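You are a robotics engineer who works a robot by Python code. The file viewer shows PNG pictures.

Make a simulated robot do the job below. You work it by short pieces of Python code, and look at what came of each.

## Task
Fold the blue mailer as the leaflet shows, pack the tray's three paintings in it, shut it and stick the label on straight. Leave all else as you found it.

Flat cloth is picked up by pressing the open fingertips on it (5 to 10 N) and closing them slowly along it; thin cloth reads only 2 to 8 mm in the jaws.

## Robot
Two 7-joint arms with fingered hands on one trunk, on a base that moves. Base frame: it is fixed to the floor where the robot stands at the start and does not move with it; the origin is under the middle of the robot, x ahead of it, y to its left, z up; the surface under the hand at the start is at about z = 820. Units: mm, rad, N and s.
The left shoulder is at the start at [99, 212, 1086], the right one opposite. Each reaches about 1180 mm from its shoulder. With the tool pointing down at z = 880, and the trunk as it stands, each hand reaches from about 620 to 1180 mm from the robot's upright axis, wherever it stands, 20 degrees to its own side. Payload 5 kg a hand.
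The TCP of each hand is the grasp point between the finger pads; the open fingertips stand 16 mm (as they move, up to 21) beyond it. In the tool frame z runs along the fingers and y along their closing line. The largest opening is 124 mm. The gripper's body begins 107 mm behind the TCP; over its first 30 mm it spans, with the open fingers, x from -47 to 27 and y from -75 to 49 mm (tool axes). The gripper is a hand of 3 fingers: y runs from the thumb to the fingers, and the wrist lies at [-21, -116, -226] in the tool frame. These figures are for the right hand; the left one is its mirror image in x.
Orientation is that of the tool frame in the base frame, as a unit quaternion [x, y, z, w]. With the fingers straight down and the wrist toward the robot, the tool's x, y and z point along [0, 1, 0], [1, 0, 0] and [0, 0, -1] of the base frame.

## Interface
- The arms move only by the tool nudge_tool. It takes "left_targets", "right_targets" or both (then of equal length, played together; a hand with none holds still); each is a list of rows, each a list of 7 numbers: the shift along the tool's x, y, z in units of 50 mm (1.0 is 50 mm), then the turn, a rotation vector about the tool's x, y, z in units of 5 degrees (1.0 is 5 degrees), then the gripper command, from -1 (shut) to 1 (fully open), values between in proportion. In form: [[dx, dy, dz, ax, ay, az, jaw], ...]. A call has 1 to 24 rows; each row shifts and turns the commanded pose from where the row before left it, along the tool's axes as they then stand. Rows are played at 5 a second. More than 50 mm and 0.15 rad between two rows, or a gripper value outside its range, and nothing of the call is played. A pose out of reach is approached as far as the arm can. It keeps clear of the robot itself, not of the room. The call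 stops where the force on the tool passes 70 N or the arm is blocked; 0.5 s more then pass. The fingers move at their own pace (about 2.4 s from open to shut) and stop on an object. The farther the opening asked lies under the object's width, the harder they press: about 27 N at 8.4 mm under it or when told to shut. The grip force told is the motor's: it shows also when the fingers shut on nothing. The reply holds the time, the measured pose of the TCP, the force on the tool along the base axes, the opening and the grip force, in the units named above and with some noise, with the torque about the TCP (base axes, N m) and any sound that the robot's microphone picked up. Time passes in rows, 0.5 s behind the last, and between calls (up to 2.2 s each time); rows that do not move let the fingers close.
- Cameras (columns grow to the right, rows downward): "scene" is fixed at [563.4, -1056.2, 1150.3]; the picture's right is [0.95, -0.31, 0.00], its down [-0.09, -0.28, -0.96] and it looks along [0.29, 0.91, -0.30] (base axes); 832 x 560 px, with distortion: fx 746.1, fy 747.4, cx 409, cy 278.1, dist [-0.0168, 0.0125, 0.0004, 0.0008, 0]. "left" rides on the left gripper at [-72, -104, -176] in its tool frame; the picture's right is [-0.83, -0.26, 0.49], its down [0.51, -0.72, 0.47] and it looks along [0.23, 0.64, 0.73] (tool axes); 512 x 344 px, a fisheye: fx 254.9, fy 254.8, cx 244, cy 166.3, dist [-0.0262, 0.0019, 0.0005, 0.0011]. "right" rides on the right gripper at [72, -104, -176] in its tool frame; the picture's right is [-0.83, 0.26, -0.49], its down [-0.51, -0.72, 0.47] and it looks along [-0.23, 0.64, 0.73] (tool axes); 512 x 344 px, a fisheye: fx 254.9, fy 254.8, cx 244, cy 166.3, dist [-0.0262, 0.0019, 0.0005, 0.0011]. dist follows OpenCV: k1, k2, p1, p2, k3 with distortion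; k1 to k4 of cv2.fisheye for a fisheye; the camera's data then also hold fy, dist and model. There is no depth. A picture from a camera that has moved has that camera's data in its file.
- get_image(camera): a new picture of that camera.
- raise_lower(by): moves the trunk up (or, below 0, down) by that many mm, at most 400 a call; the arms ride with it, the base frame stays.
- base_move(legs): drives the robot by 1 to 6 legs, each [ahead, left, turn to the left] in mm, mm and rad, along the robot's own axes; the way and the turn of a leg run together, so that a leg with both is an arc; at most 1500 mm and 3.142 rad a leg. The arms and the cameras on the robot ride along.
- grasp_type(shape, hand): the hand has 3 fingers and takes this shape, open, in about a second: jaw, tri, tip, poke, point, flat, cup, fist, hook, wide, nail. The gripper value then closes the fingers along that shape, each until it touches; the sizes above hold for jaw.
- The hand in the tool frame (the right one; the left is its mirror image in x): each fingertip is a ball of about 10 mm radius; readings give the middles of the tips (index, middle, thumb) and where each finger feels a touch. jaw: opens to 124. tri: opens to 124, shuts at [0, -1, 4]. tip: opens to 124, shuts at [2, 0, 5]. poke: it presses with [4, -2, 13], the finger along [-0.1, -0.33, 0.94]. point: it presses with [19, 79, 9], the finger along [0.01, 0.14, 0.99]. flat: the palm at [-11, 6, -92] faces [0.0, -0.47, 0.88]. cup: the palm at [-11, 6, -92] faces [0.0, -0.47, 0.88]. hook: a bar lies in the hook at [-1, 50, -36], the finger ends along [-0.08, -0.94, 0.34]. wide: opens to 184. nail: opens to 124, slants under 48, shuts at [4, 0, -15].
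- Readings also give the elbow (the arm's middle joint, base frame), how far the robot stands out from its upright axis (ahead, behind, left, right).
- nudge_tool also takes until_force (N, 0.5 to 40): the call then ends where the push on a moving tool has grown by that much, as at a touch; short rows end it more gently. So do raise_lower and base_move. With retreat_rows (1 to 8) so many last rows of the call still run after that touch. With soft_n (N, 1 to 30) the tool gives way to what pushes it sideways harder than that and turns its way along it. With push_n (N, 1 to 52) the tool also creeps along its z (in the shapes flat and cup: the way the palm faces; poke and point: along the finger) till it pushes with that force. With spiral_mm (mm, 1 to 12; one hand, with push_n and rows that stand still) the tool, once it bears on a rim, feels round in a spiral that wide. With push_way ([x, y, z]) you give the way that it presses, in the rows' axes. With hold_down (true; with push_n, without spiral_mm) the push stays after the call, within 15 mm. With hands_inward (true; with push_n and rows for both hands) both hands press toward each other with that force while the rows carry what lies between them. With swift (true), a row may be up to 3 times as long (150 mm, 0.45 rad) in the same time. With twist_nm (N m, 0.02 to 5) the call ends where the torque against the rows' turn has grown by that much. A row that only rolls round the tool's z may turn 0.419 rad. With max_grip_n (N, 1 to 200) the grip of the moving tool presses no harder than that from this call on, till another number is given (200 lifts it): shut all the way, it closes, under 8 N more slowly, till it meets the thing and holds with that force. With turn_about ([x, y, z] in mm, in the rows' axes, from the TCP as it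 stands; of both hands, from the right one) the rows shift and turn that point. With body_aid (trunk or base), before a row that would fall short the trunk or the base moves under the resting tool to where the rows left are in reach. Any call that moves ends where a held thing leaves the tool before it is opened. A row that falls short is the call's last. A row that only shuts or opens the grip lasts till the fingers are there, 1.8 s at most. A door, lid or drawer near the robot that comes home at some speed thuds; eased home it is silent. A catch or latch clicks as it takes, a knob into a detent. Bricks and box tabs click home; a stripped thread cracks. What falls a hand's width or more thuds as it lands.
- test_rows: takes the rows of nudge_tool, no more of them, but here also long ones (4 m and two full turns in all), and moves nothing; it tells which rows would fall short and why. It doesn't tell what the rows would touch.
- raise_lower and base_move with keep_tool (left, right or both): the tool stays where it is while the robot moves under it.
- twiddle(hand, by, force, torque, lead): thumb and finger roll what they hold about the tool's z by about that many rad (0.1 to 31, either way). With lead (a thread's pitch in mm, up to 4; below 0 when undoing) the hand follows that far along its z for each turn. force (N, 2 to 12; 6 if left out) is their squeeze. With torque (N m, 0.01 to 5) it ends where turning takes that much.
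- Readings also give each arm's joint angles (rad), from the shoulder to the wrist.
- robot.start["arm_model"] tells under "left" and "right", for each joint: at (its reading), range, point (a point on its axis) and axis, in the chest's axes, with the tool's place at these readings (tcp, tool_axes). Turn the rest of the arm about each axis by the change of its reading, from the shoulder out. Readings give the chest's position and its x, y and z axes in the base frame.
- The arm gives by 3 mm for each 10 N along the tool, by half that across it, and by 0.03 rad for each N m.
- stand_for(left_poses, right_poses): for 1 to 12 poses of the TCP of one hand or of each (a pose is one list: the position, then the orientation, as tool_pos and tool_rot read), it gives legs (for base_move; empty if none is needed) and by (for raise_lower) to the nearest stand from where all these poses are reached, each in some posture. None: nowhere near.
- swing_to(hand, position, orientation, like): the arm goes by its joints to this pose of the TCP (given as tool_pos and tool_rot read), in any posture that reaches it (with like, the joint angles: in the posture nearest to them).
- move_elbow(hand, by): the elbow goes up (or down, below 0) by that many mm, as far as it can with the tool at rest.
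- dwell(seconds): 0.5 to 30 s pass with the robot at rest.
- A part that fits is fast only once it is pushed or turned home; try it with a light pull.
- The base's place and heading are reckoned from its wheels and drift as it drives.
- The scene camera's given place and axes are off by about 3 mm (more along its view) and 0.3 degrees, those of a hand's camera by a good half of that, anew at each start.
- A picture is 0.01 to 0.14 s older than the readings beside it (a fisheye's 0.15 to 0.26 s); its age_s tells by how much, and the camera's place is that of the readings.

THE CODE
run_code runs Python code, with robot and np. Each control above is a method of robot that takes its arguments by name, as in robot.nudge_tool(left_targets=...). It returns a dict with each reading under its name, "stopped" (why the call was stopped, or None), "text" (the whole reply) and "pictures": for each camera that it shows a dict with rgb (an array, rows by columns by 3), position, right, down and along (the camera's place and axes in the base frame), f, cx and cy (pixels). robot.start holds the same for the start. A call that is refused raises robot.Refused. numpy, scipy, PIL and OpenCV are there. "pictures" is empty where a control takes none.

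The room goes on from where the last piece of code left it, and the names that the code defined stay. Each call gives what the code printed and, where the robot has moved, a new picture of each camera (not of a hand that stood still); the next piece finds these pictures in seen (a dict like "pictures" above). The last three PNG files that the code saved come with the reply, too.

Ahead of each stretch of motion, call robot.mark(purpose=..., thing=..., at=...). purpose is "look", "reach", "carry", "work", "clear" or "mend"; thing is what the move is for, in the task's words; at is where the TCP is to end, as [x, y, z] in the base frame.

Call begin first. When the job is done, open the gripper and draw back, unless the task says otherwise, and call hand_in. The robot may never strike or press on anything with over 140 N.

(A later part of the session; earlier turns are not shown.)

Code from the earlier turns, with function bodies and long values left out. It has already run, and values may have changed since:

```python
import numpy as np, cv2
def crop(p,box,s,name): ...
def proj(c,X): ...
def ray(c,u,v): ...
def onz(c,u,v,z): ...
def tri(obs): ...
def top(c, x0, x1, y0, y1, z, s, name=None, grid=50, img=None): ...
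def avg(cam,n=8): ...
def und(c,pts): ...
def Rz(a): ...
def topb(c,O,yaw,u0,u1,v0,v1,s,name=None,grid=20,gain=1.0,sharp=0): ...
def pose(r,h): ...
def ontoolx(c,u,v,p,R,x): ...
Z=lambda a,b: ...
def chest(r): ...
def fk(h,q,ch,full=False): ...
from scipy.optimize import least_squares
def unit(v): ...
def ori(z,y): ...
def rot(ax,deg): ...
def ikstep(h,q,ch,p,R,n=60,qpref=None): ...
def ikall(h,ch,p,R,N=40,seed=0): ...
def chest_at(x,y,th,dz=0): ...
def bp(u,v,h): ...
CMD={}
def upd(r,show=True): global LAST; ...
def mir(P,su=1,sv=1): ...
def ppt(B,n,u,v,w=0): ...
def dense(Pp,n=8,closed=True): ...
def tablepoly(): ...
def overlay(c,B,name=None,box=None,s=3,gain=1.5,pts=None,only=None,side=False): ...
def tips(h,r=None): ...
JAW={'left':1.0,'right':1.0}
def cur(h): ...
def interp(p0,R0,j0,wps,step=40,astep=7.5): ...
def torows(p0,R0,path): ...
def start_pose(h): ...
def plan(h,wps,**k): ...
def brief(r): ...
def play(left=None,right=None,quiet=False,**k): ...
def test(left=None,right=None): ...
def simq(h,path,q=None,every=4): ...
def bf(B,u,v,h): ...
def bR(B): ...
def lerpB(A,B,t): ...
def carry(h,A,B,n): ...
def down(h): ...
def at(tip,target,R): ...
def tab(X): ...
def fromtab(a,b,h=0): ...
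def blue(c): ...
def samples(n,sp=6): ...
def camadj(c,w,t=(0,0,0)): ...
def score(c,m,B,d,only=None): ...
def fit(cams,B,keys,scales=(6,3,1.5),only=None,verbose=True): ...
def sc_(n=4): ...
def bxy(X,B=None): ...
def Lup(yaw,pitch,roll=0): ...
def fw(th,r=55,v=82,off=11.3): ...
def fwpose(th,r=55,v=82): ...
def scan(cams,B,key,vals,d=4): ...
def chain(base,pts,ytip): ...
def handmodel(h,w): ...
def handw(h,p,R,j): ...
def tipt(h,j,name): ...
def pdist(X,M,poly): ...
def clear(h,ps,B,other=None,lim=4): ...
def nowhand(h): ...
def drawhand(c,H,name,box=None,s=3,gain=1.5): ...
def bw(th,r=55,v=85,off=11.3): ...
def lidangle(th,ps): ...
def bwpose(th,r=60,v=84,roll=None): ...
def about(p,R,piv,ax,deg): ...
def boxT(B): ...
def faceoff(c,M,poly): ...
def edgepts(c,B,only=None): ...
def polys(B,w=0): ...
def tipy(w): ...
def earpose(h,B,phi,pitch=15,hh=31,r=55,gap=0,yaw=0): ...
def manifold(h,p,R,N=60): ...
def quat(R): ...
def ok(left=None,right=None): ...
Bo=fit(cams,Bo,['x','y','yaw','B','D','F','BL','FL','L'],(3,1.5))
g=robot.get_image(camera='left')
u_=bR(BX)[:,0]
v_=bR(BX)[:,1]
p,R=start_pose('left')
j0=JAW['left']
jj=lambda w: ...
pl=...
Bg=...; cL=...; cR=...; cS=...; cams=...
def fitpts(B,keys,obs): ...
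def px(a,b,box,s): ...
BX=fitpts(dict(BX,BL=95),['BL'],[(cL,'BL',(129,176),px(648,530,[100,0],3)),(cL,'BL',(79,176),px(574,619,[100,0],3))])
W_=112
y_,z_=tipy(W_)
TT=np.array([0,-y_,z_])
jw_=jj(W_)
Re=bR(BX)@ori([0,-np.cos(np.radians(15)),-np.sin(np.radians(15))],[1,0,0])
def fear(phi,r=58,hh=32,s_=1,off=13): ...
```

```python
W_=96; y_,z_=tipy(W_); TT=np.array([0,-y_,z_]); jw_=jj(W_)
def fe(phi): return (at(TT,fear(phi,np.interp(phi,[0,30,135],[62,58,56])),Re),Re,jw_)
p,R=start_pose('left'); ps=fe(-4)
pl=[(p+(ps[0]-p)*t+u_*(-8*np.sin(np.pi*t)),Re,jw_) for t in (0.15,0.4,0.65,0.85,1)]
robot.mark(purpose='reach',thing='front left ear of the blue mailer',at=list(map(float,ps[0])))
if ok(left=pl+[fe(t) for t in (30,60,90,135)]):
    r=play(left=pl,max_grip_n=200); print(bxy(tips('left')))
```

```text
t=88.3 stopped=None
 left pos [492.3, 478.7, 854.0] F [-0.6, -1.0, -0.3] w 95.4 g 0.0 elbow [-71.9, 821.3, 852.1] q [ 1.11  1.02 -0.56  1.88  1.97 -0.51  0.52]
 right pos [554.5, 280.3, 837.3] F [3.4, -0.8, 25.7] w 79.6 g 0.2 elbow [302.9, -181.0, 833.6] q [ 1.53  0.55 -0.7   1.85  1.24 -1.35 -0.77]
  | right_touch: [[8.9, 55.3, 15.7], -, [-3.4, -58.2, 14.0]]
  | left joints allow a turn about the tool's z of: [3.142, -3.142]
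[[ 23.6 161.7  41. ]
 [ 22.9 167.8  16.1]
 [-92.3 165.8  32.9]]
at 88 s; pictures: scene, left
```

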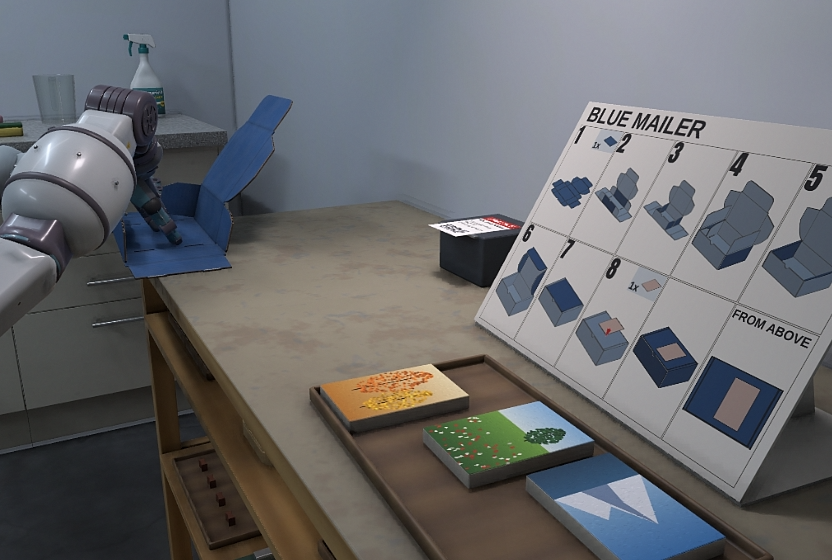

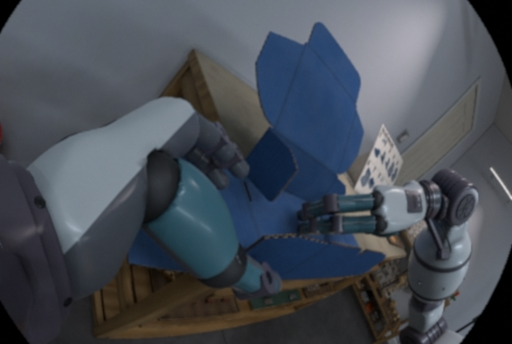

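```python
robot.mark(purpose='work',thing='front left ear of the blue mailer',at=list(map(float,fe(136)[0])))
r=play(left=[fe(t) for t in (5,15,27,40,53,65,75,75)]); print(bxy(tips('left')))
cR=avg('right',2); cL=avg('left',2); cS=sc_(); cams=[cR,cL,cS]
Bo=fit(cams,dict(BX,FL=72),['x','y','yaw','B','F','FL'],(3,1.5))
overlay(cR,Bo,'a.png',[100,0,400,244],3,pts=tips('left'),side=True); overlay(cL,Bo,'b.png',[160,60,440,344],3,side=True);
```

```text
t=90.3 stopped=None
 left pos [565.6, 455.0, 854.7] F [-1.1, 1.3, -0.4] w 97.1 g 0.1 elbow [5.7, 787.3, 833.5] q [ 1.27  0.87 -0.66  1.72  1.88 -0.56  0.56]
 right pos [554.4, 280.4, 837.3] F [4.4, -0.7, 25.6] w 79.7 g 0.2 elbow [302.9, -181.0, 833.6] q [ 1.53  0.55 -0.7   1.85  1.24 -1.35 -0.78]
  | left_touch: [-, -, [-2.6, -56.3, 13.5]]
  | right_touch: [[9.1, 54.5, 15.4], -, [-3.0, -58.4, 14.0]]
  | left joints allow a turn about the tool's z of: [2.967, -3.142]
[[ 93.1 128.4  41.8]
 [ 92.5 134.5  16.9]
 [-24.4 131.4  32.3]]
{'x': 549.3, 'y': 316.8, 'yaw': 7.5, 'B': 74.2, 'F': 91.9, 'FL': 73.8} score 360
a.png box [100, 0, 400, 244] s 3
b.png box [160, 60, 440, 344] s 3
at 90 s; pictures: scene, left, a.png, b.png
```

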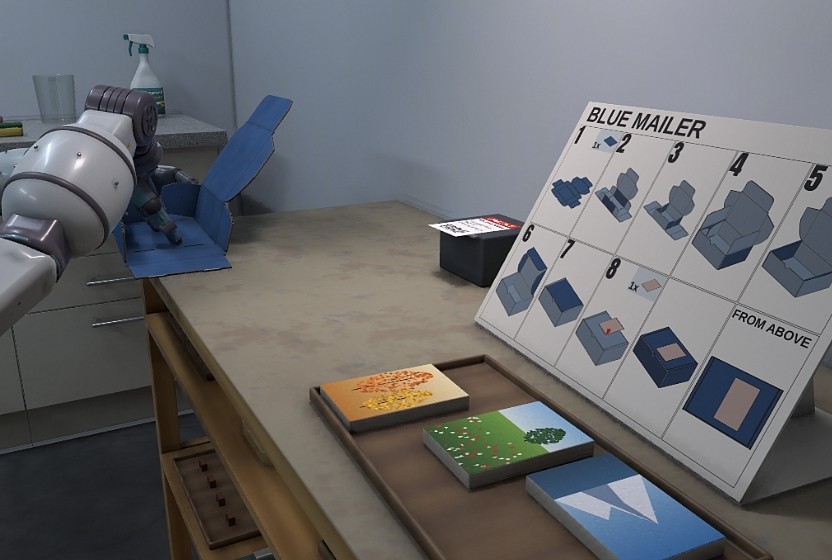

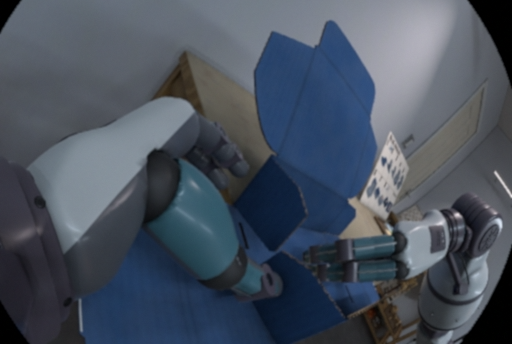

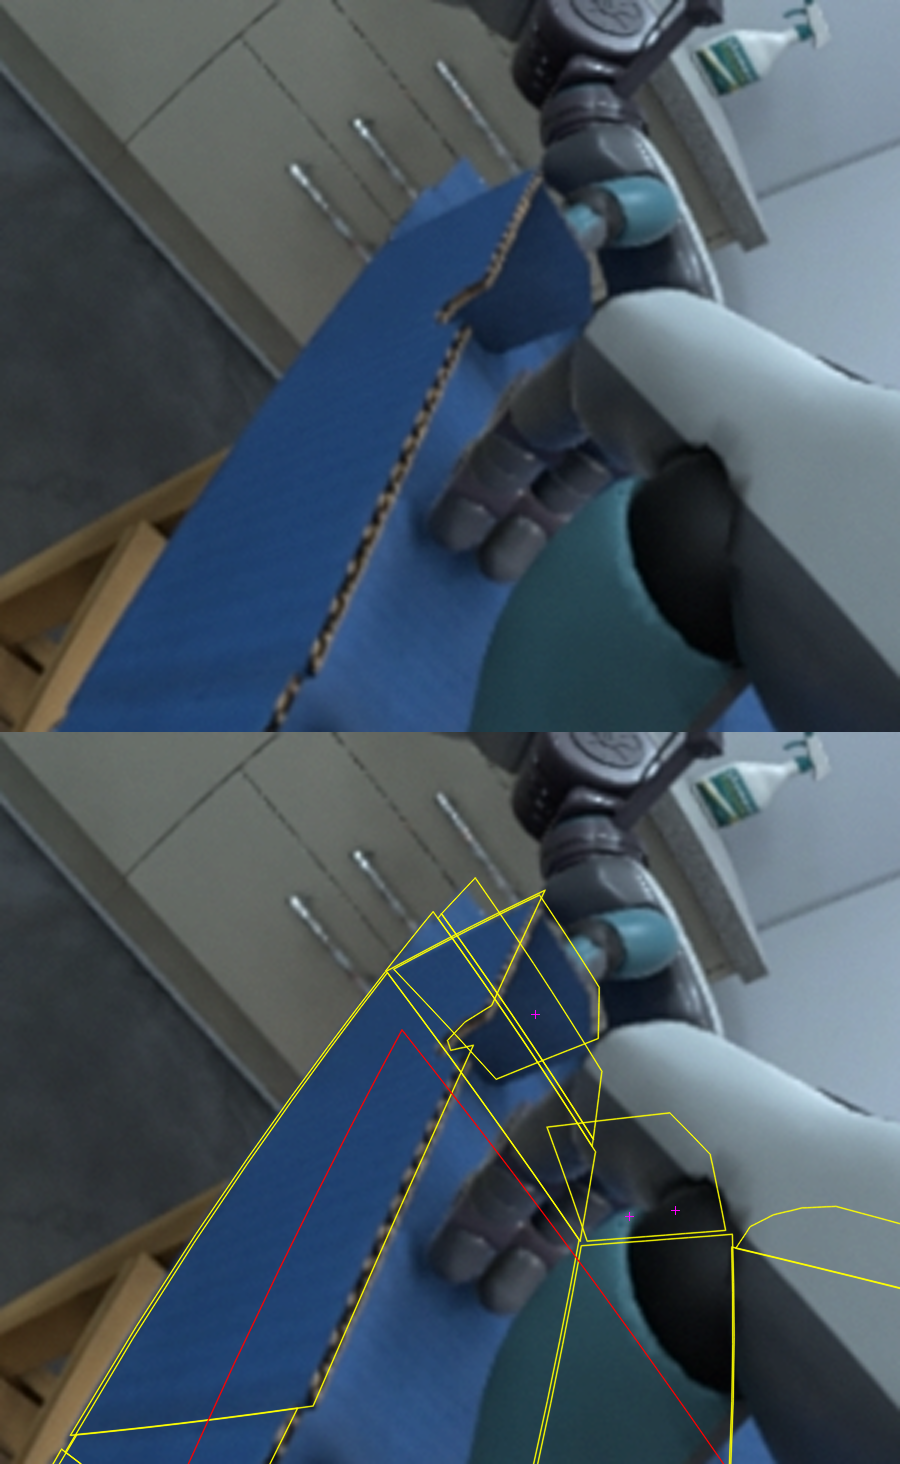

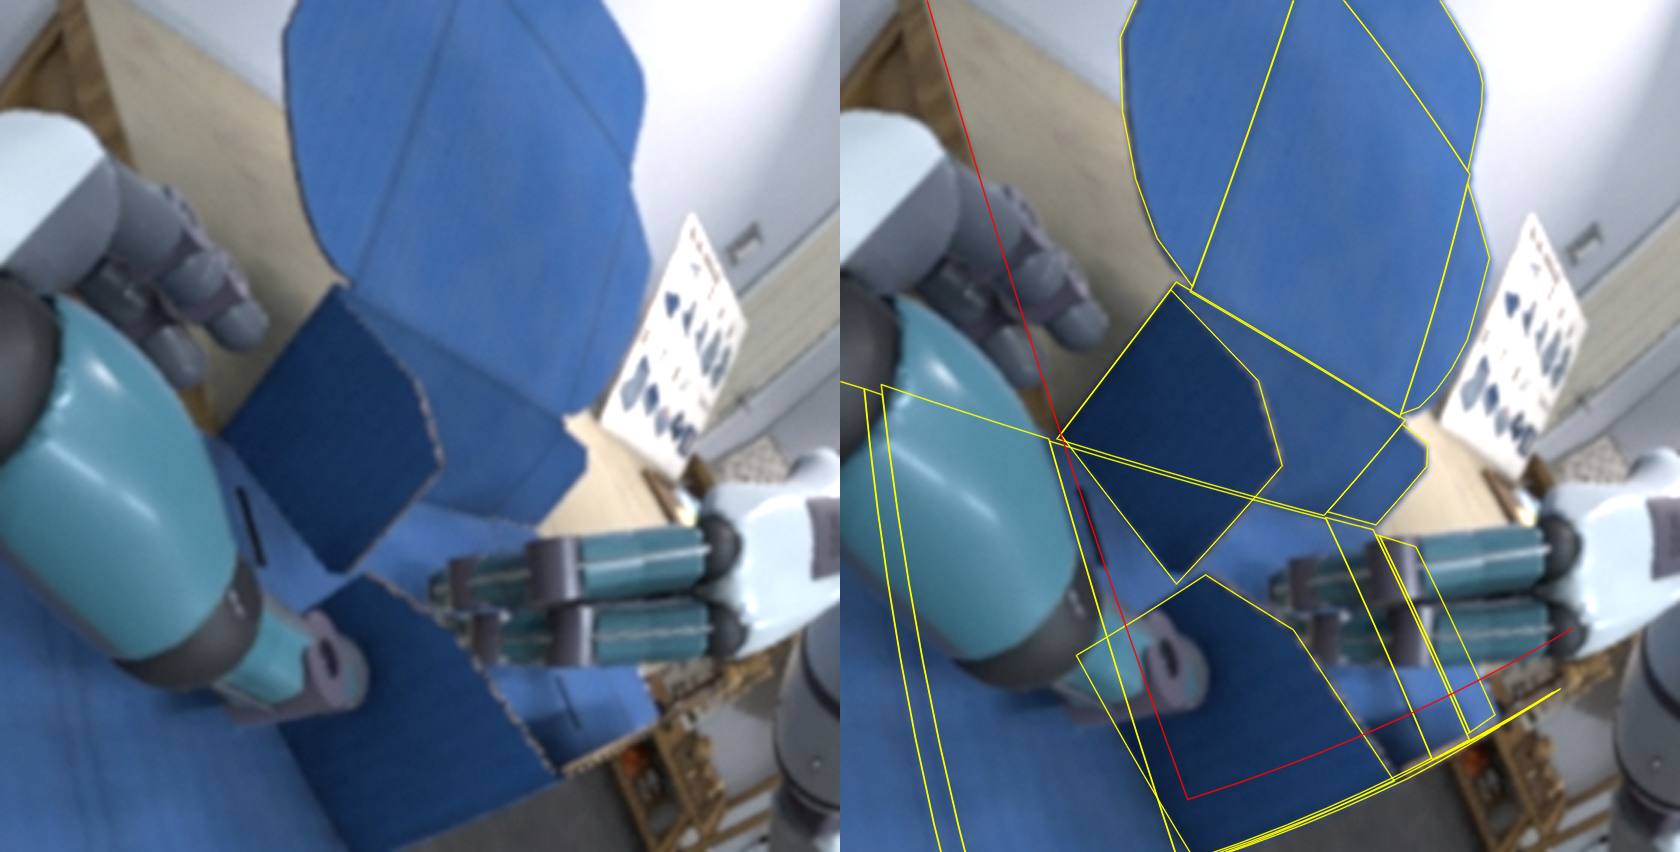

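```python
BX=dict(BX,x=549.2,y=316.5,yaw=7.5)
r=play(left=[fe(t) for t in (85,96,107,117,126,133,137,137)]); print(bxy(tips('left')))
cR=avg('right',2); cL=avg('left',2); cS=sc_(); cams=[cR,cL,cS]
Bo=fit(cams,dict(BX,FL=134,B=88,F=88),['x','y','yaw','B','F','FL'],(3,1.5))
overlay(cR,Bo,'a.png',[100,0,400,244],3,pts=tips('left'),side=True)
pl=[fe(t) for t in (128,112,95)]; p=pl[-1][0]
pl+=[(p+v_*d,Re,jw_) for d in (20,50)]
robot.mark(purpose='clear',thing='front left ear of the blue mailer',at=list(map(float,pl[-1][0])))
r=play(left=pl)
cR=avg('right',2); cL=avg('left',3); cS=sc_(); cams=[cR,cL,cS]
BX=fit(cams,dict(Bo,FL=92,B=86),['x','y','yaw','B','F','FL','D','L'],(3,1.5))
overlay(cL,BX,'b.png',[160,60,440,344],3,side=True);overlay(cS,BX,'c.png',[80,80,310,300],4);
```

```text
t=92.4 stopped=None
 left pos [569.5, 395.4, 854.0] F [2.0, 1.5, 0.7] w 99.9 g 1.2 elbow [22.7, 781.8, 836.7] q [ 1.34  0.85 -0.77  1.78  1.72 -0.47  0.74]
 right pos [554.4, 280.4, 837.4] F [3.3, -1.0, 25.9] w 79.7 g 0.6 elbow [305.1, -181.2, 831.4] q [ 1.53  0.55 -0.7   1.85  1.24 -1.35 -0.77]
  | left_touch: [[-11.5, 49.3, -32.5], -, [-4.6, -67.4, 16.1]]
  | right_touch: [[8.7, 55.4, 15.0], -, [-2.8, -58.4, 13.7]]
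  | left joints allow a turn about the tool's z of: [3.142, -2.967]
[[ 88.8  68.3  40.9]
 [ 88.   74.9  16.7]
 [-28.6  71.3  33.5]]
{'x': 549.1, 'y': 317.8, 'yaw': 7.5, 'B': 90.1, 'F': 87.9, 'FL': 139.5} score 348
a.png box [100, 0, 400, 244] s 3
t=93.9 stopped=stopped in row 5 (left hand): the held thing left the tool; the commanded pose is now the measured one
 left pos [574.9, 436.2, 850.6] F [-0.7, -0.8, 0.0] w 94.1 g 0.0 elbow [15.0, 785.0, 833.1] q [ 1.3   0.86 -0.7   1.72  1.84 -0.53  0.61]
 right pos [555.7, 280.4, 840.3] F [-0.7, 0.5, 5.8] w 78.5 g 0.5 elbow [303.7, -179.0, 835.8] q [ 1.53  0.55 -0.7   1.86  1.24 -1.36 -0.77]
  | right_touch: [[13.3, 53.6, 14.5], -, [1.9, -57.4, 14.9]]
  | left joints allow a turn about the tool's z of: [3.142, -3.142]
  | stopped in row 5 (left hand): the held thing left the tool; the commanded pose is now the measured one
{'x': 548.6, 'y': 318.3, 'yaw': 7.7, 'B': 88.2, 'F': 87.3, 'FL': 92.7, 'D': -23.4, 'L': -3.5} score 342
b.png box [160, 60, 440, 344] s 3
c.png box [80, 80, 310, 300] s 4
at 94 s; pictures: scene, left, a.png, b.png, c.png
```

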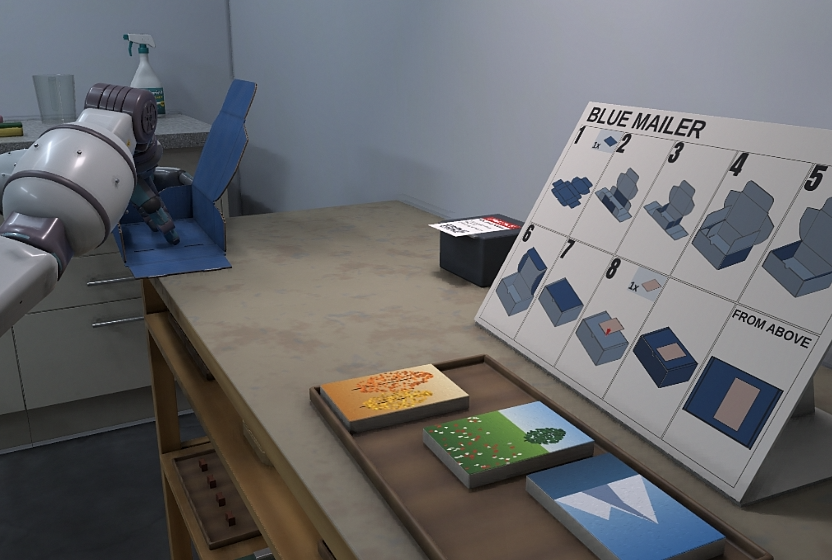

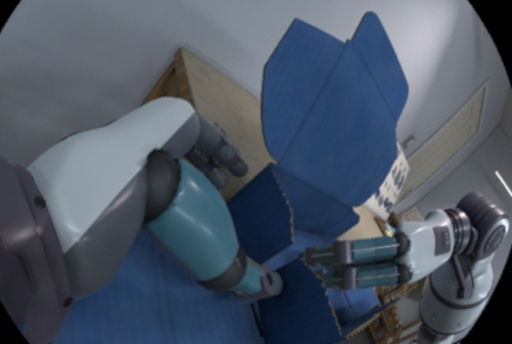

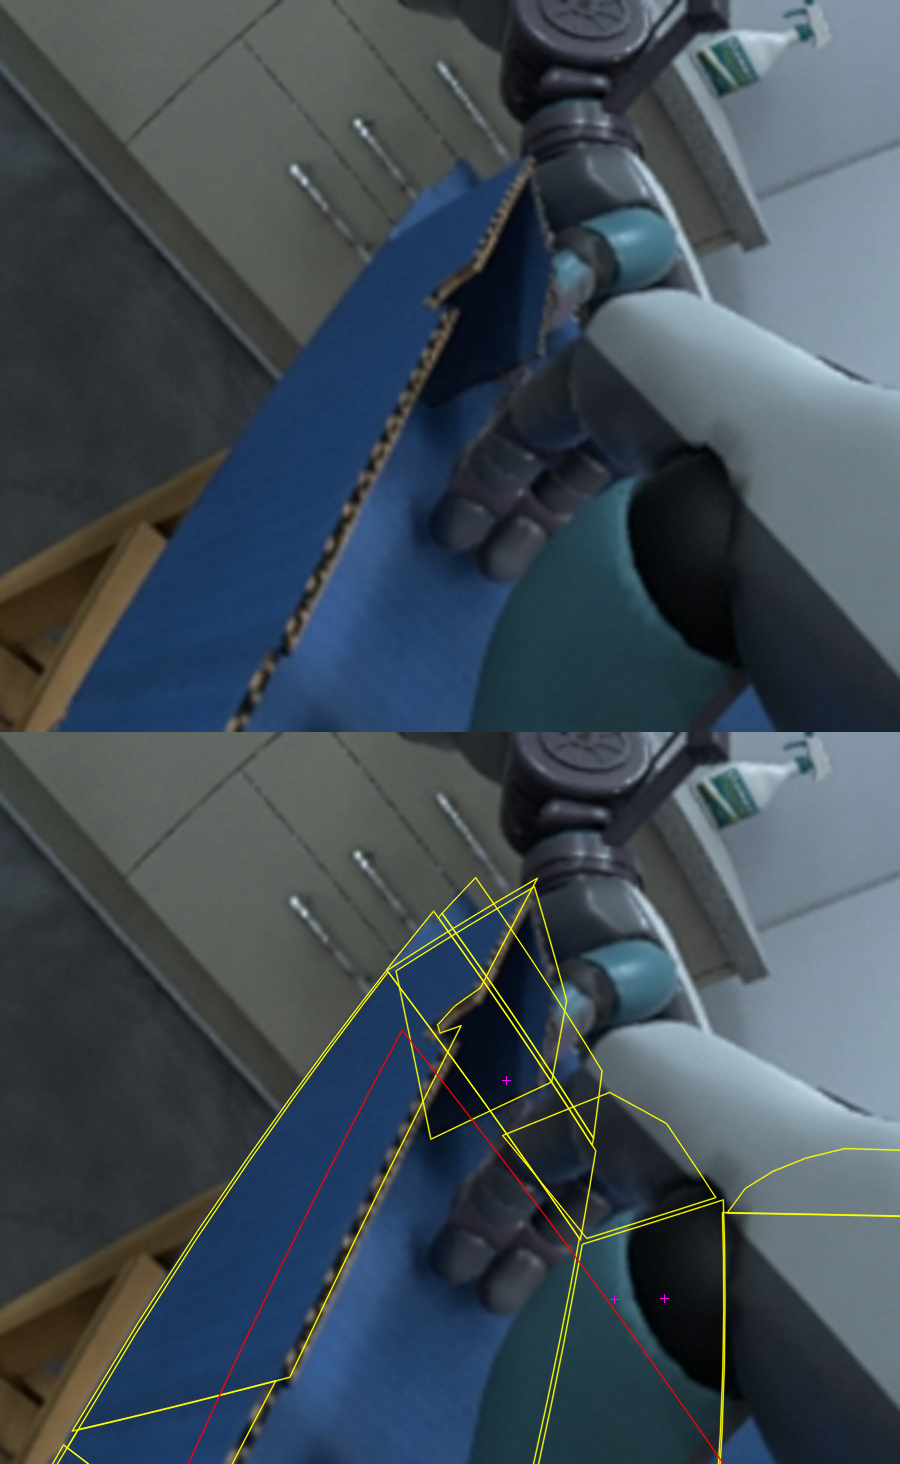

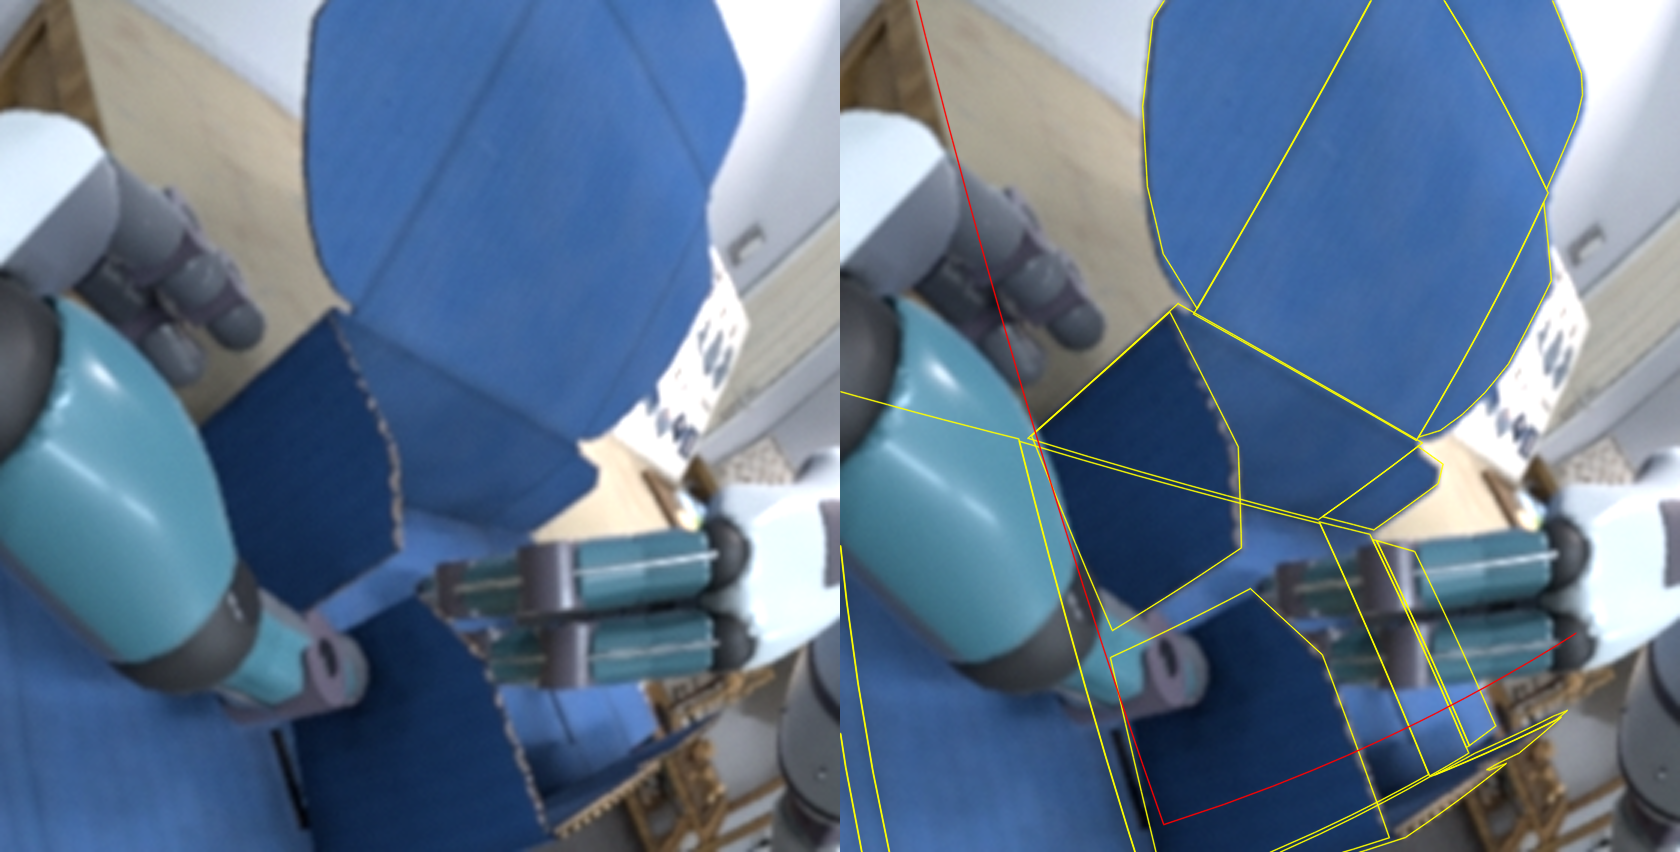

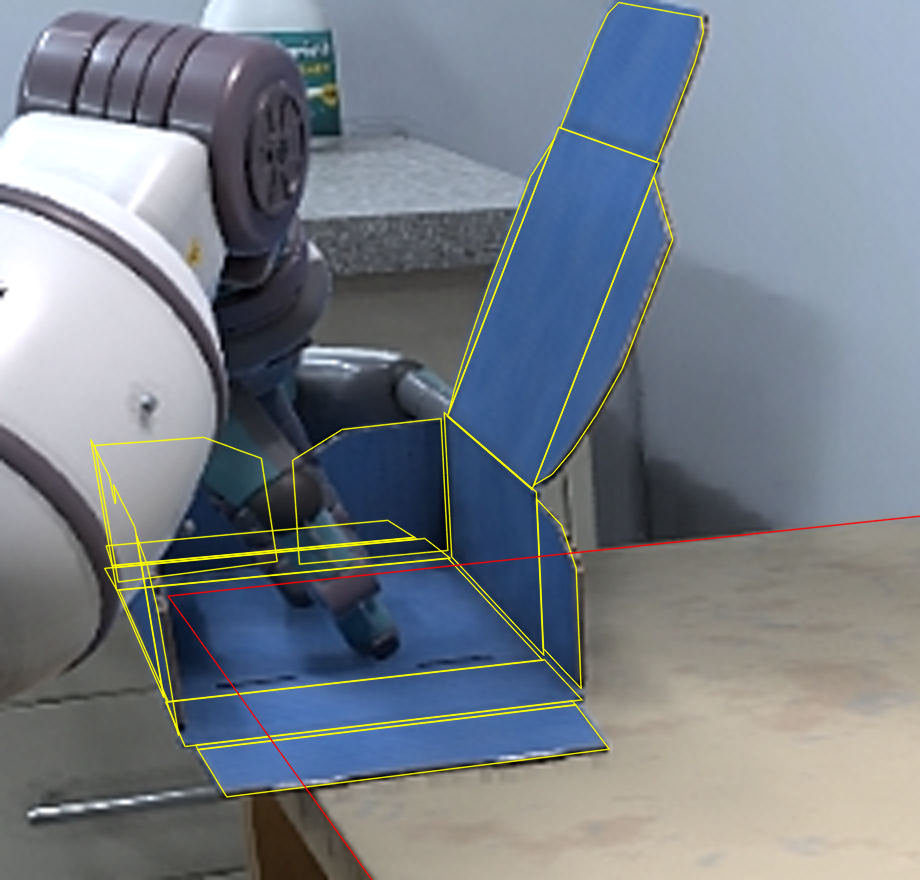

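```python
BX=dict(BX,FL=96,BL=96,L=0,x=548.8,y=317.8,yaw=7.6); u_=bR(BX)[:,0]; v_=bR(BX)[:,1]
CMD.pop('right',None); CMD.pop('left',None)
def sideR(h,B,alpha,roll=90,yaw=0):
    s_=1 if h=='left' else -1; c_,n_=np.cos(np.radians(roll)),np.sin(np.radians(roll))
    return bR(B)@rot([0,0,1],s_*yaw)@rot([1,0,0],s_*alpha)@ori([0,-s_,0],[c_,0,n_])
def ftip(h,w): y_,z_=tipy(w); return np.array([3.5 if h=='left' else -3.5,y_,z_])
def ttip(w): y_,z_=tipy(w); return np.array([0,-y_,z_-0.7])
WS=56
def raisepose(h,B,th,roll=90,alpha=0,r=128,u0=0,yaw=0,extra=0):
    s_=1 if h=='left' else -1; t=np.radians(th); off=13.5+12.5*np.cos(np.radians(roll))*np.cos(t)+extra
    Rr=sideR(h,B,alpha,roll,yaw); return (at(ftip(h,WS),bf(B,u0,s_*(107.5+r*np.cos(t)+off*np.sin(t)),1.3+r*np.sin(t)-off*np.cos(t)),Rr),Rr,jj(WS))
def rollpose(h,B,alpha,w=WS,Th=54,Tv=None,u0=-3):
    s_=1 if h=='left' else -1; Rr=sideR(h,B,alpha); Tv=np.interp(alpha,[0,30,60,90],[124,122.5,121.5,121.5]) if Tv is None else Tv
    return (at(ttip(w),bf(B,u0,s_*Tv,Th),Rr),Rr,jj(w))
def psi_of(h,B,ps):
    f=bxy(ps[0]+ps[1]@ftip(h,(ps[2]+1)*92),B); d=np.array([abs(f[1])-104,f[2]-73]); return (np.degrees(np.arctan2(-d[0],d[1])+np.arcsin(13.5/np.linalg.norm(d))))%360,np.linalg.norm(d)
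p,R=start_pose('left')
R1_=sideR('left',BX,10,15); R2_=sideR('left',BX,0,40)
pl=plan('left',[(p+v_*55,R,jj(WS)),(at(ftip('left',WS),bf(BX,45,272,36),R1_),R1_,jj(WS)),(at(ftip('left',WS),bf(BX,20,275,-40),R2_),R2_,jj(WS)),raisepose('left',BX,0,42,u0=10,extra=14)])
pr,Rr_=cur('right'); HR=(pr-v_*36,Rr_,JAW['right']); oth=handw('right',*HR)
for i,ps in enumerate(pl):
    c_=clear('left',ps,BX,oth)
    if c_: print('in',i,c_)
up=[raisepose('left',BX,t,np.interp(t,[0,72],[42,90]),np.interp(t,[0,90],[0,3]),u0=np.interp(t,[0,72],[10,0])) for t in (0,11,22,33,44,55,66,76,84,89)]
for t,ps in zip((0,11,22,33,44,55,66,76,84,89),up): print(t,clear('left',ps,dict(BX,L=t),oth))
ro=[rollpose('left',BX,a) for a in np.arange(8,97,8)]
for ps in ro[::2]+ro[-1:]:
    a,d=psi_of('left',BX,ps); print(round(a),round(d),clear('left',ps,dict(BX,L=90,Ls=a/2,Li=a/2),oth))
print(ok(left=pl+up),ok(left=pl[::3]+up[::3]+ro)); q=simq('left',pl+up+ro)
```

```text
in 1 ['middletip-L 1']
0 ['index-Li -7', 'indextip-Li 1']
11 ['index-Li -5', 'indextip-Li 0']
22 ['index-Li -2', 'indextip-Li -1']
33 ['index-Li -1', 'indextip-Li -1']
44 ['index-Li -0', 'indextip-Li -2', 'middletip-Li 4']
55 ['index-Li 0', 'indextip-Li -2', 'middle-Li 2', 'middletip-Li -0']
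66 ['index-Li 1', 'indextip-Li -3', 'middle-Li 1', 'middletip-Li -2']
76 ['index-Li 2', 'indextip-Li -3', 'middle-Li 1', 'middletip-Li -3']
84 ['index-Li 3', 'indextip-Li -3', 'middle-Li 2', 'middletip-Li -3']
89 ['index-Li 3', 'indextip-Li -3', 'middle-Li 2', 'middletip-Li -3', 'thumbtip-L 2']
5 57 ['index-Li -1', 'indextip-Li -7', 'middle-Li -1', 'middletip-Li -7', 'thumbtip-L -0']
29 52 ['index-Li -0', 'indextip-Li -7', 'middle-Li -1', 'middletip-Li -7', 'thumbtip-L 0']
55 50 ['index-Li 0', 'indextip-Li -7', 'middle-Li -0', 'middletip-Li -7', 'thumbtip-L -0']
79 51 ['index-Li 1', 'indextip-Li -6', 'middle-Li 1', 'middletip-Li -6', 'thumb-L 4', 'thumbtip-L -0']
100 55 ['index-Li 2', 'indextip-Li -6', 'middle-Li 2', 'middletip-Li -6', 'thumb-L 2', 'thumbtip-L 1']
119 61 ['index-Li 2', 'indextip-Li -5', 'middle-Li 2', 'middletip-Li -5', 'thumb-L 1', 'thumb-Ls 2', 'thumbtip-L 1']
128 64 ['index-Li 2', 'indextip-Li -5', 'middle-Li 2', 'middletip-Li -5', 'thumb-L -2', 'thumb-Ls -0', 'thumbtip-L 2']
True True
0 [ 1.28  0.87 -0.66  1.7   1.91 -0.57  0.53] elbow(table) [-403.  463.   15.] err 0.000
4 [ 1.03  0.83 -0.26  1.54  2.31 -0.85 -0.09] elbow(table) [-463.  458.  -33.] err 0.000
8 [ 0.97  0.51 -0.05  1.23  2.49 -1.23 -0.72] elbow(table) [-449.  344. -125.] err 0.000
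12 [ 0.97  0.47 -0.03  1.33  2.49 -1.23 -0.81] elbow(table) [-446.  325. -134.] err 0.000
16 [ 1.14  0.36  0.    1.29  2.48 -1.44 -1.14] elbow(table) [-374.  279. -118.] err 0.000
20 [ 1.2   0.28 -0.04  1.32  2.43 -1.46 -1.27] elbow(table) [-345.  241. -113.] err 0.000
24 [ 1.32  0.45 -0.23  1.45  2.15 -1.42 -1.12] elbow(table) [-321.  313.  -58.] err 0.000
28 [ 1.53  0.56 -0.5   1.55  1.83 -1.48 -0.9 ] elbow(table) [-278.  351.   21.] err 0.000
32 [ 1.75  0.54 -0.79  1.58  1.53 -1.68 -0.72] elbow(table) [-228.  333.   94.] err 0.000
at 94 s; pictures: scene
```

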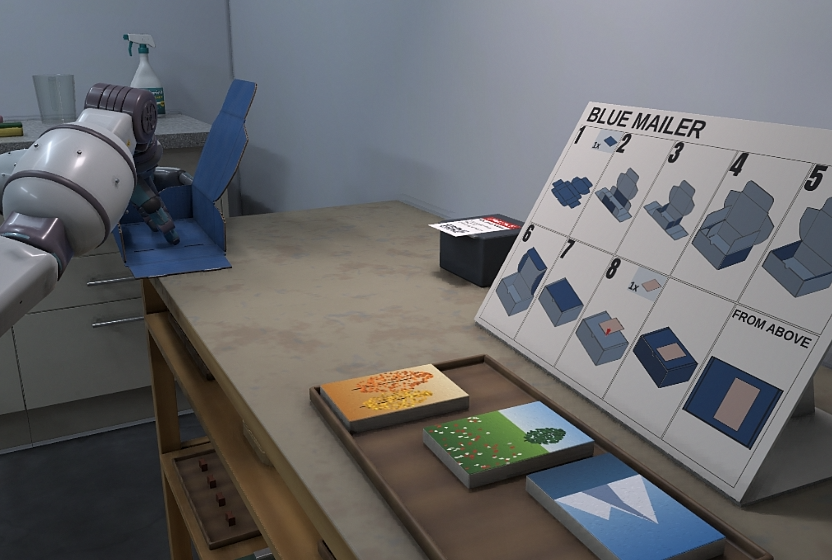

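```python
pl=plan('left',[(p+v_*55+[0,0,6],R,jj(WS)),(at(ftip('left',WS),bf(BX,45,275,46),R1_),R1_,jj(WS)),(at(ftip('left',WS),bf(BX,20,278,-40),R2_),R2_,jj(WS)),raisepose('left',BX,0,42,u0=10,extra=14)])
for i,ps in enumerate(pl):
    c_=clear('left',ps,BX,oth)
    if c_: print('in',i,c_)
pa=[(pr-v_*a-[0,0,b],Rr_,JAW['right']) for a,b in ((8,0),(22,0),(34,0),(36,2),(36,5))]
robot.mark(purpose='reach',thing='left side wall of the blue mailer',at=list(map(float,pl[-1][0])))
r=play(left=pl,right=pa); print(bxy(tips('left')),bxy(tips('right')))
cR=avg('right',2); cL=avg('left',3); cS=sc_(); cams=[cR,cL,cS]
BX=fit(cams,BX,['x','y','yaw','B','F','D','L'],(3,1.5))
overlay(cR,BX,'a.png',[100,0,400,300],3,side=True); overlay(cL,BX,'b.png',[0,0,512,344],2.5);
```

```text
t=97.5 stopped=None
 left pos [494.6, 553.8, 763.9] F [-0.4, -0.1, -0.3] w 55.8 g 0.0 elbow [-32.3, 638.2, 685.8] q [ 0.92  0.46 -0.03  1.3   2.45 -1.2  -0.74]
 right pos [560.5, 246.6, 840.9] F [1.4, 4.1, 19.1] w 83.6 g 0.0 elbow [291.7, -207.1, 849.8] q [ 1.5   0.61 -0.67  1.86  1.28 -1.34 -0.83]
  | right_touch: [[14.1, 55.1, 15.8], -, [4.6, -59.3, 15.9]]
  | left joints allow a turn about the tool's z of: [1.047, -3.665]
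  | right joints allow a turn about the tool's z of: [3.142, -2.793]
[[ -0.9 236.3 -25.5]
 [ 16.2 236.2 -42.7]
 [-51.4 237.8 -83.3]] [[  -7.2  -22.2   13.9]
 [  15.2  -21.2   23. ]
 [   7.3 -124.1   15.8]]
{'x': 550.6, 'y': 296.4, 'yaw': 6.2, 'B': 86.7, 'F': 91.2, 'D': -22.5, 'L': -0.9} score 350
a.png box [100, 0, 400, 300] s 3
b.png box [0, 0, 512, 344] s 2.5
at 98 s; pictures: scene, right, left, a.png, b.png
```

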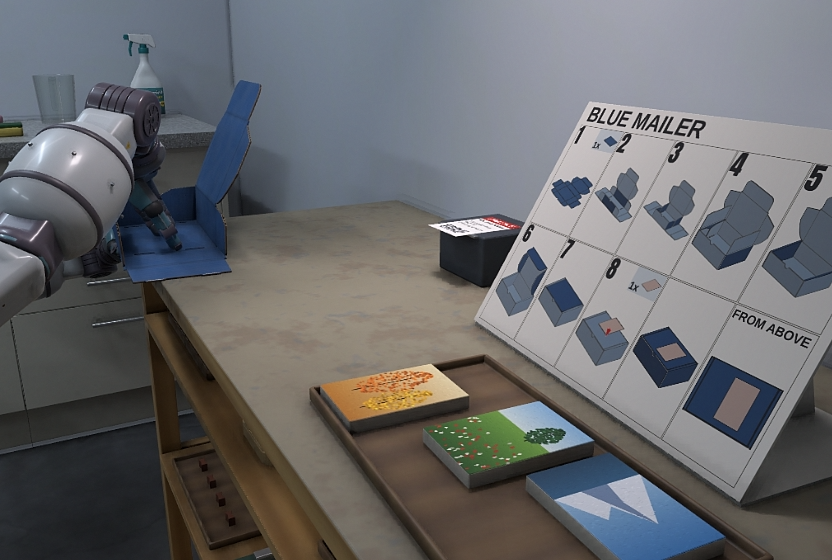

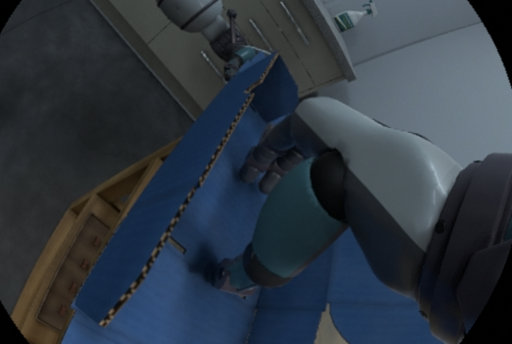

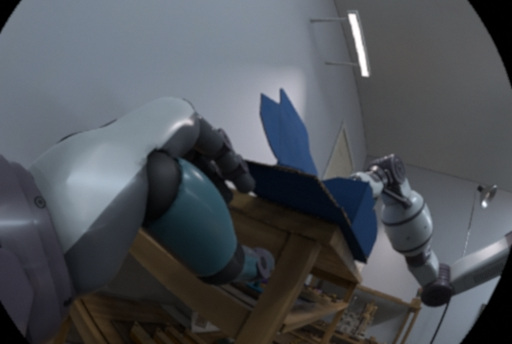

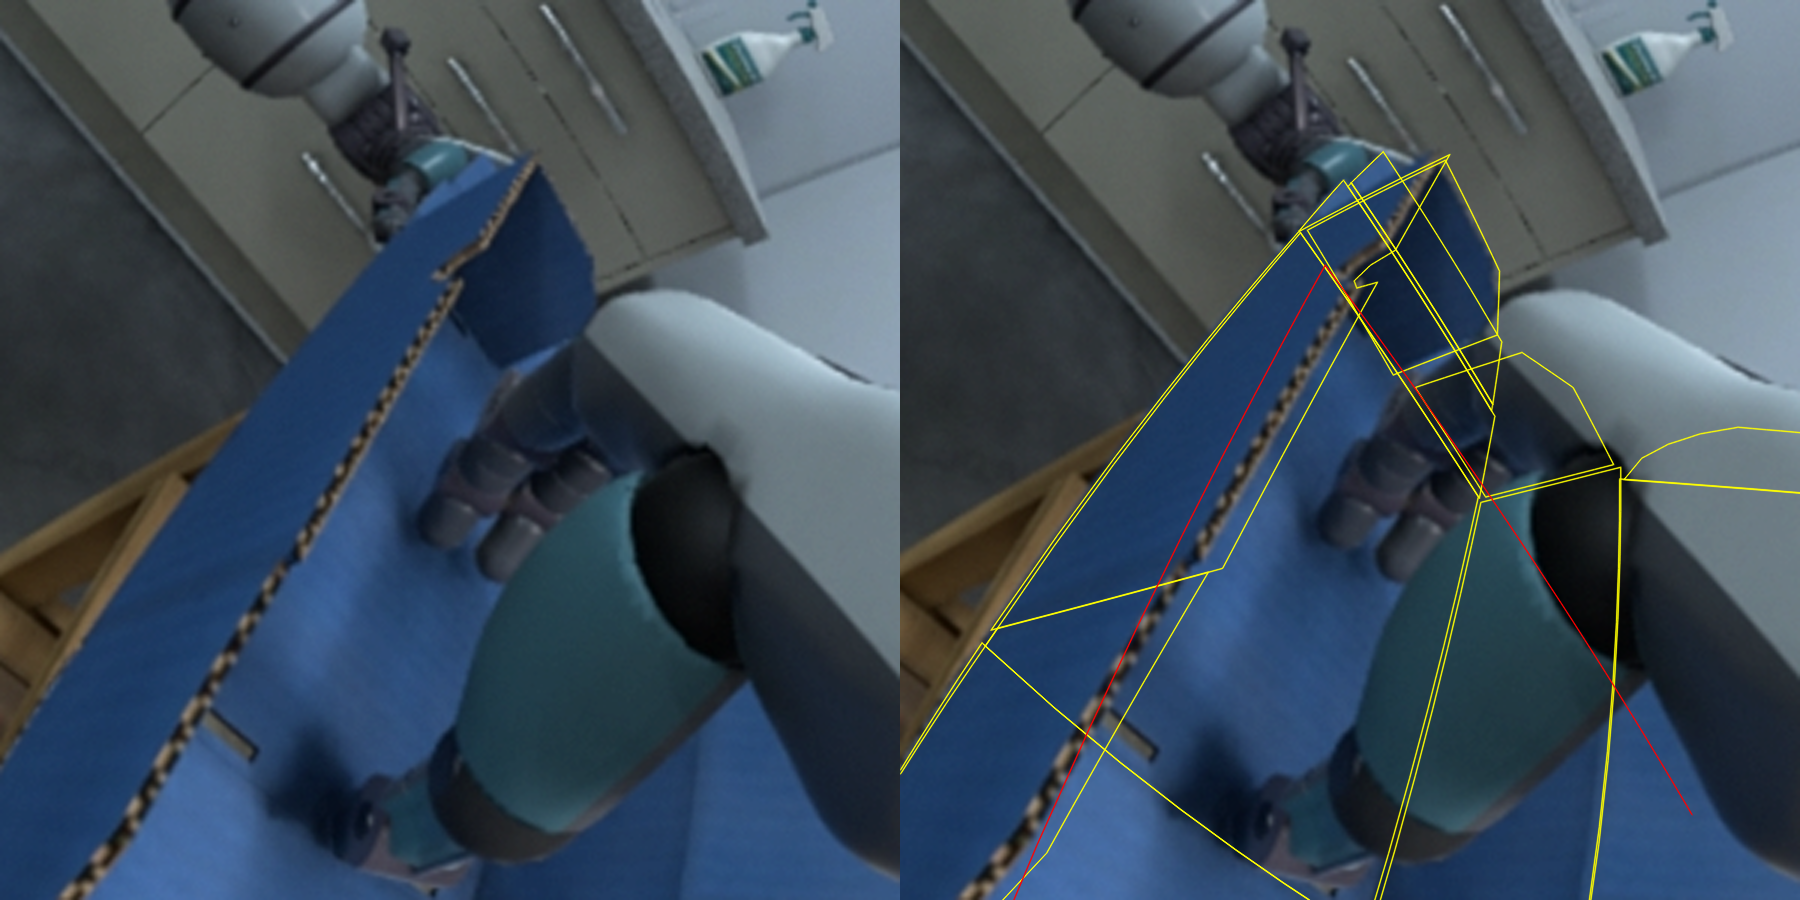

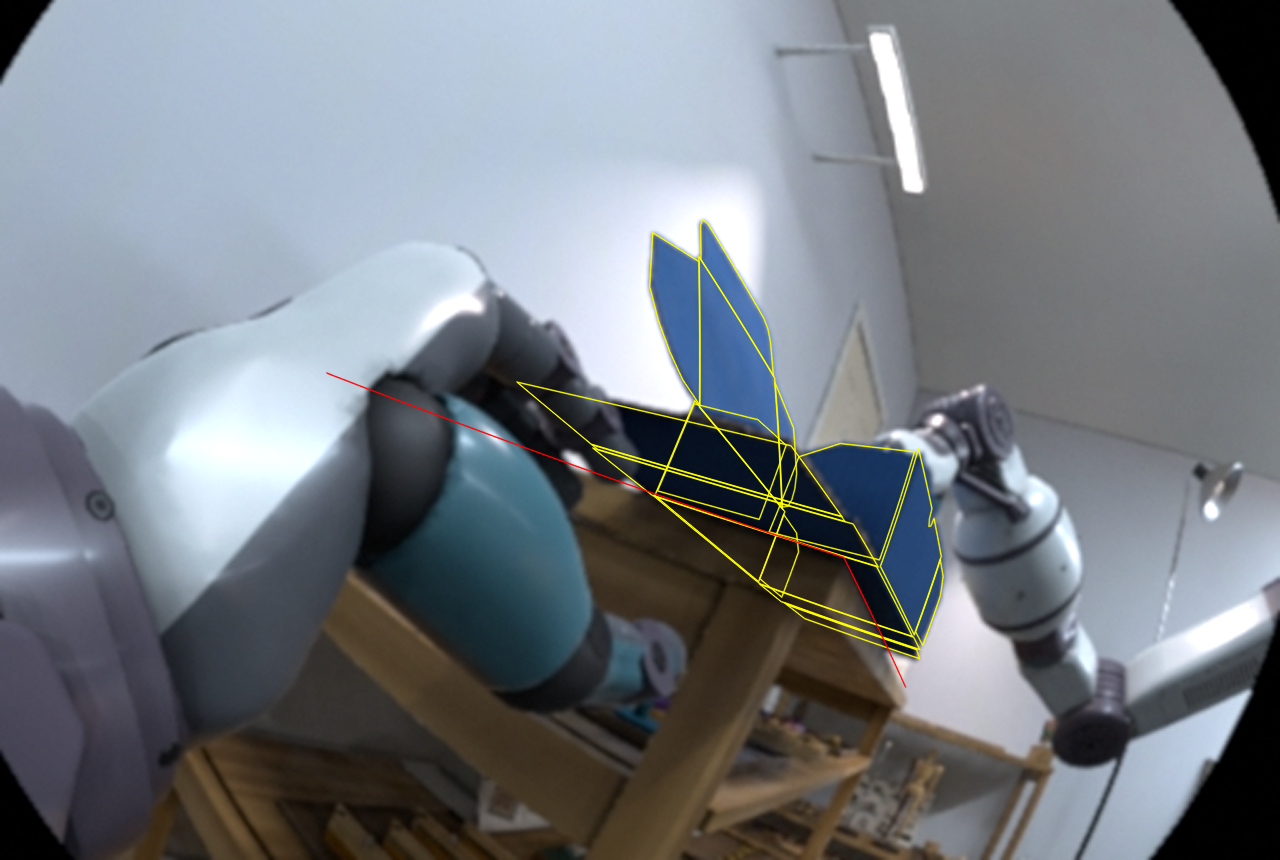

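```python
BX=fit([cR,cL,cS],dict(BX,F=87,B=88),['x','y','yaw'],(2,1.2)); BX=fit([cR,cS],BX,['F','B','D'],(2,1.2))
print(bxy(tips('right')),tab(bf(BX,0,0,0)))
SLOTS=[(u,v) for u in (-56,-25,25,56) for v in (-101,101)]
overlay(cR,BX,'a.png',[50,0,400,344],3.4,pts=[bf(BX,u,v,1.3) for u,v in SLOTS])
oth=nowhand('right')
ro=[rollpose('left',BX,a) for a in np.arange(8,97,8)]
for ps in ro[5:]:
    a,d=psi_of('left',BX,ps); B_=dict(BX,L=90,Ls=a/2,Li=a/2); print(round(a),[x for x in clear('left',ps,B_,oth) if 'other' in x],clear('right',cur('right')+(JAW['right'],),B_,lim=10))
```

```text
{'x': 551.8, 'y': 296.4, 'yaw': 6.2} score 262
{'F': 86.6, 'B': 87.7, 'D': -23.1} score 200
[[  -7.3   -0.8   13.9]
 [  15.     0.7   23. ]
 [   9.6 -102.3   15.8]] [  51.6  -115.27    1.4 ]
a.png box [50, 0, 400, 344] s 3.4
67 [] ['index-base 6', 'index-TABLE 9', 'indextip-base -0', 'indextip-TABLE 1', 'middletip-base 7', 'middletip-TABLE 10', 'thumb-base 8', 'thumb-R 9', 'thumbtip-base -0', 'thumbtip-R 1', 'thumbtip-TABLE 1']
79 [] ['index-base 6', 'index-TABLE 9', 'indextip-base -0', 'indextip-TABLE 1', 'middletip-base 7', 'middletip-TABLE 10', 'thumb-base 8', 'thumb-R 9', 'thumbtip-base -0', 'thumbtip-R 1', 'thumbtip-TABLE 1']
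90 [] ['index-base 6', 'index-TABLE 9', 'indextip-base -0', 'indextip-TABLE 1', 'middle-Li 9', 'middletip-base 7', 'middletip-TABLE 10', 'thumb-base 8', 'thumb-R 9', 'thumbtip-base -0', 'thumbtip-R 1', 'thumbtip-TABLE 1']
100 ['index-other.middle 12'] ['index-base 6', 'index-TABLE 9', 'indextip-base -0', 'indextip-TABLE 1', 'middle-Li 9', 'middletip-base 7', 'middletip-TABLE 10', 'thumb-base 8', 'thumb-R 9', 'thumbtip-base -0', 'thumbtip-R 1', 'thumbtip-TABLE 1']
110 ['index-other.middle 5', 'indextip-other.middle 12', 'middle-other.middle 8'] ['index-base 6', 'index-TABLE 9', 'indextip-base -0', 'indextip-TABLE 1', 'middletip-base 7', 'middletip-TABLE 10', 'thumb-base 8', 'thumb-R 9', 'thumbtip-base -0', 'thumbtip-R 1', 'thumbtip-TABLE 1']
119 ['index-other.middle -1', 'middle-other.middle 3'] ['index-base 6', 'index-TABLE 9', 'indextip-base -0', 'indextip-TABLE 1', 'middletip-base 7', 'middletip-TABLE 10', 'thumb-base 8', 'thumb-R 9', 'thumbtip-base -0', 'thumbtip-R 1', 'thumbtip-TABLE 1']
128 ['index-other.index 9', 'index-other.middle -6', 'middle-other.middle -1'] ['index-base 6', 'index-TABLE 9', 'indextip-base -0', 'indextip-TABLE 1', 'middletip-base 7', 'middletip-TABLE 10', 'thumb-base 8', 'thumb-R 9', 'thumbtip-base -0', 'thumbtip-R 1', 'thumbtip-TABLE 1']
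at 98 s; pictures: a.png
```

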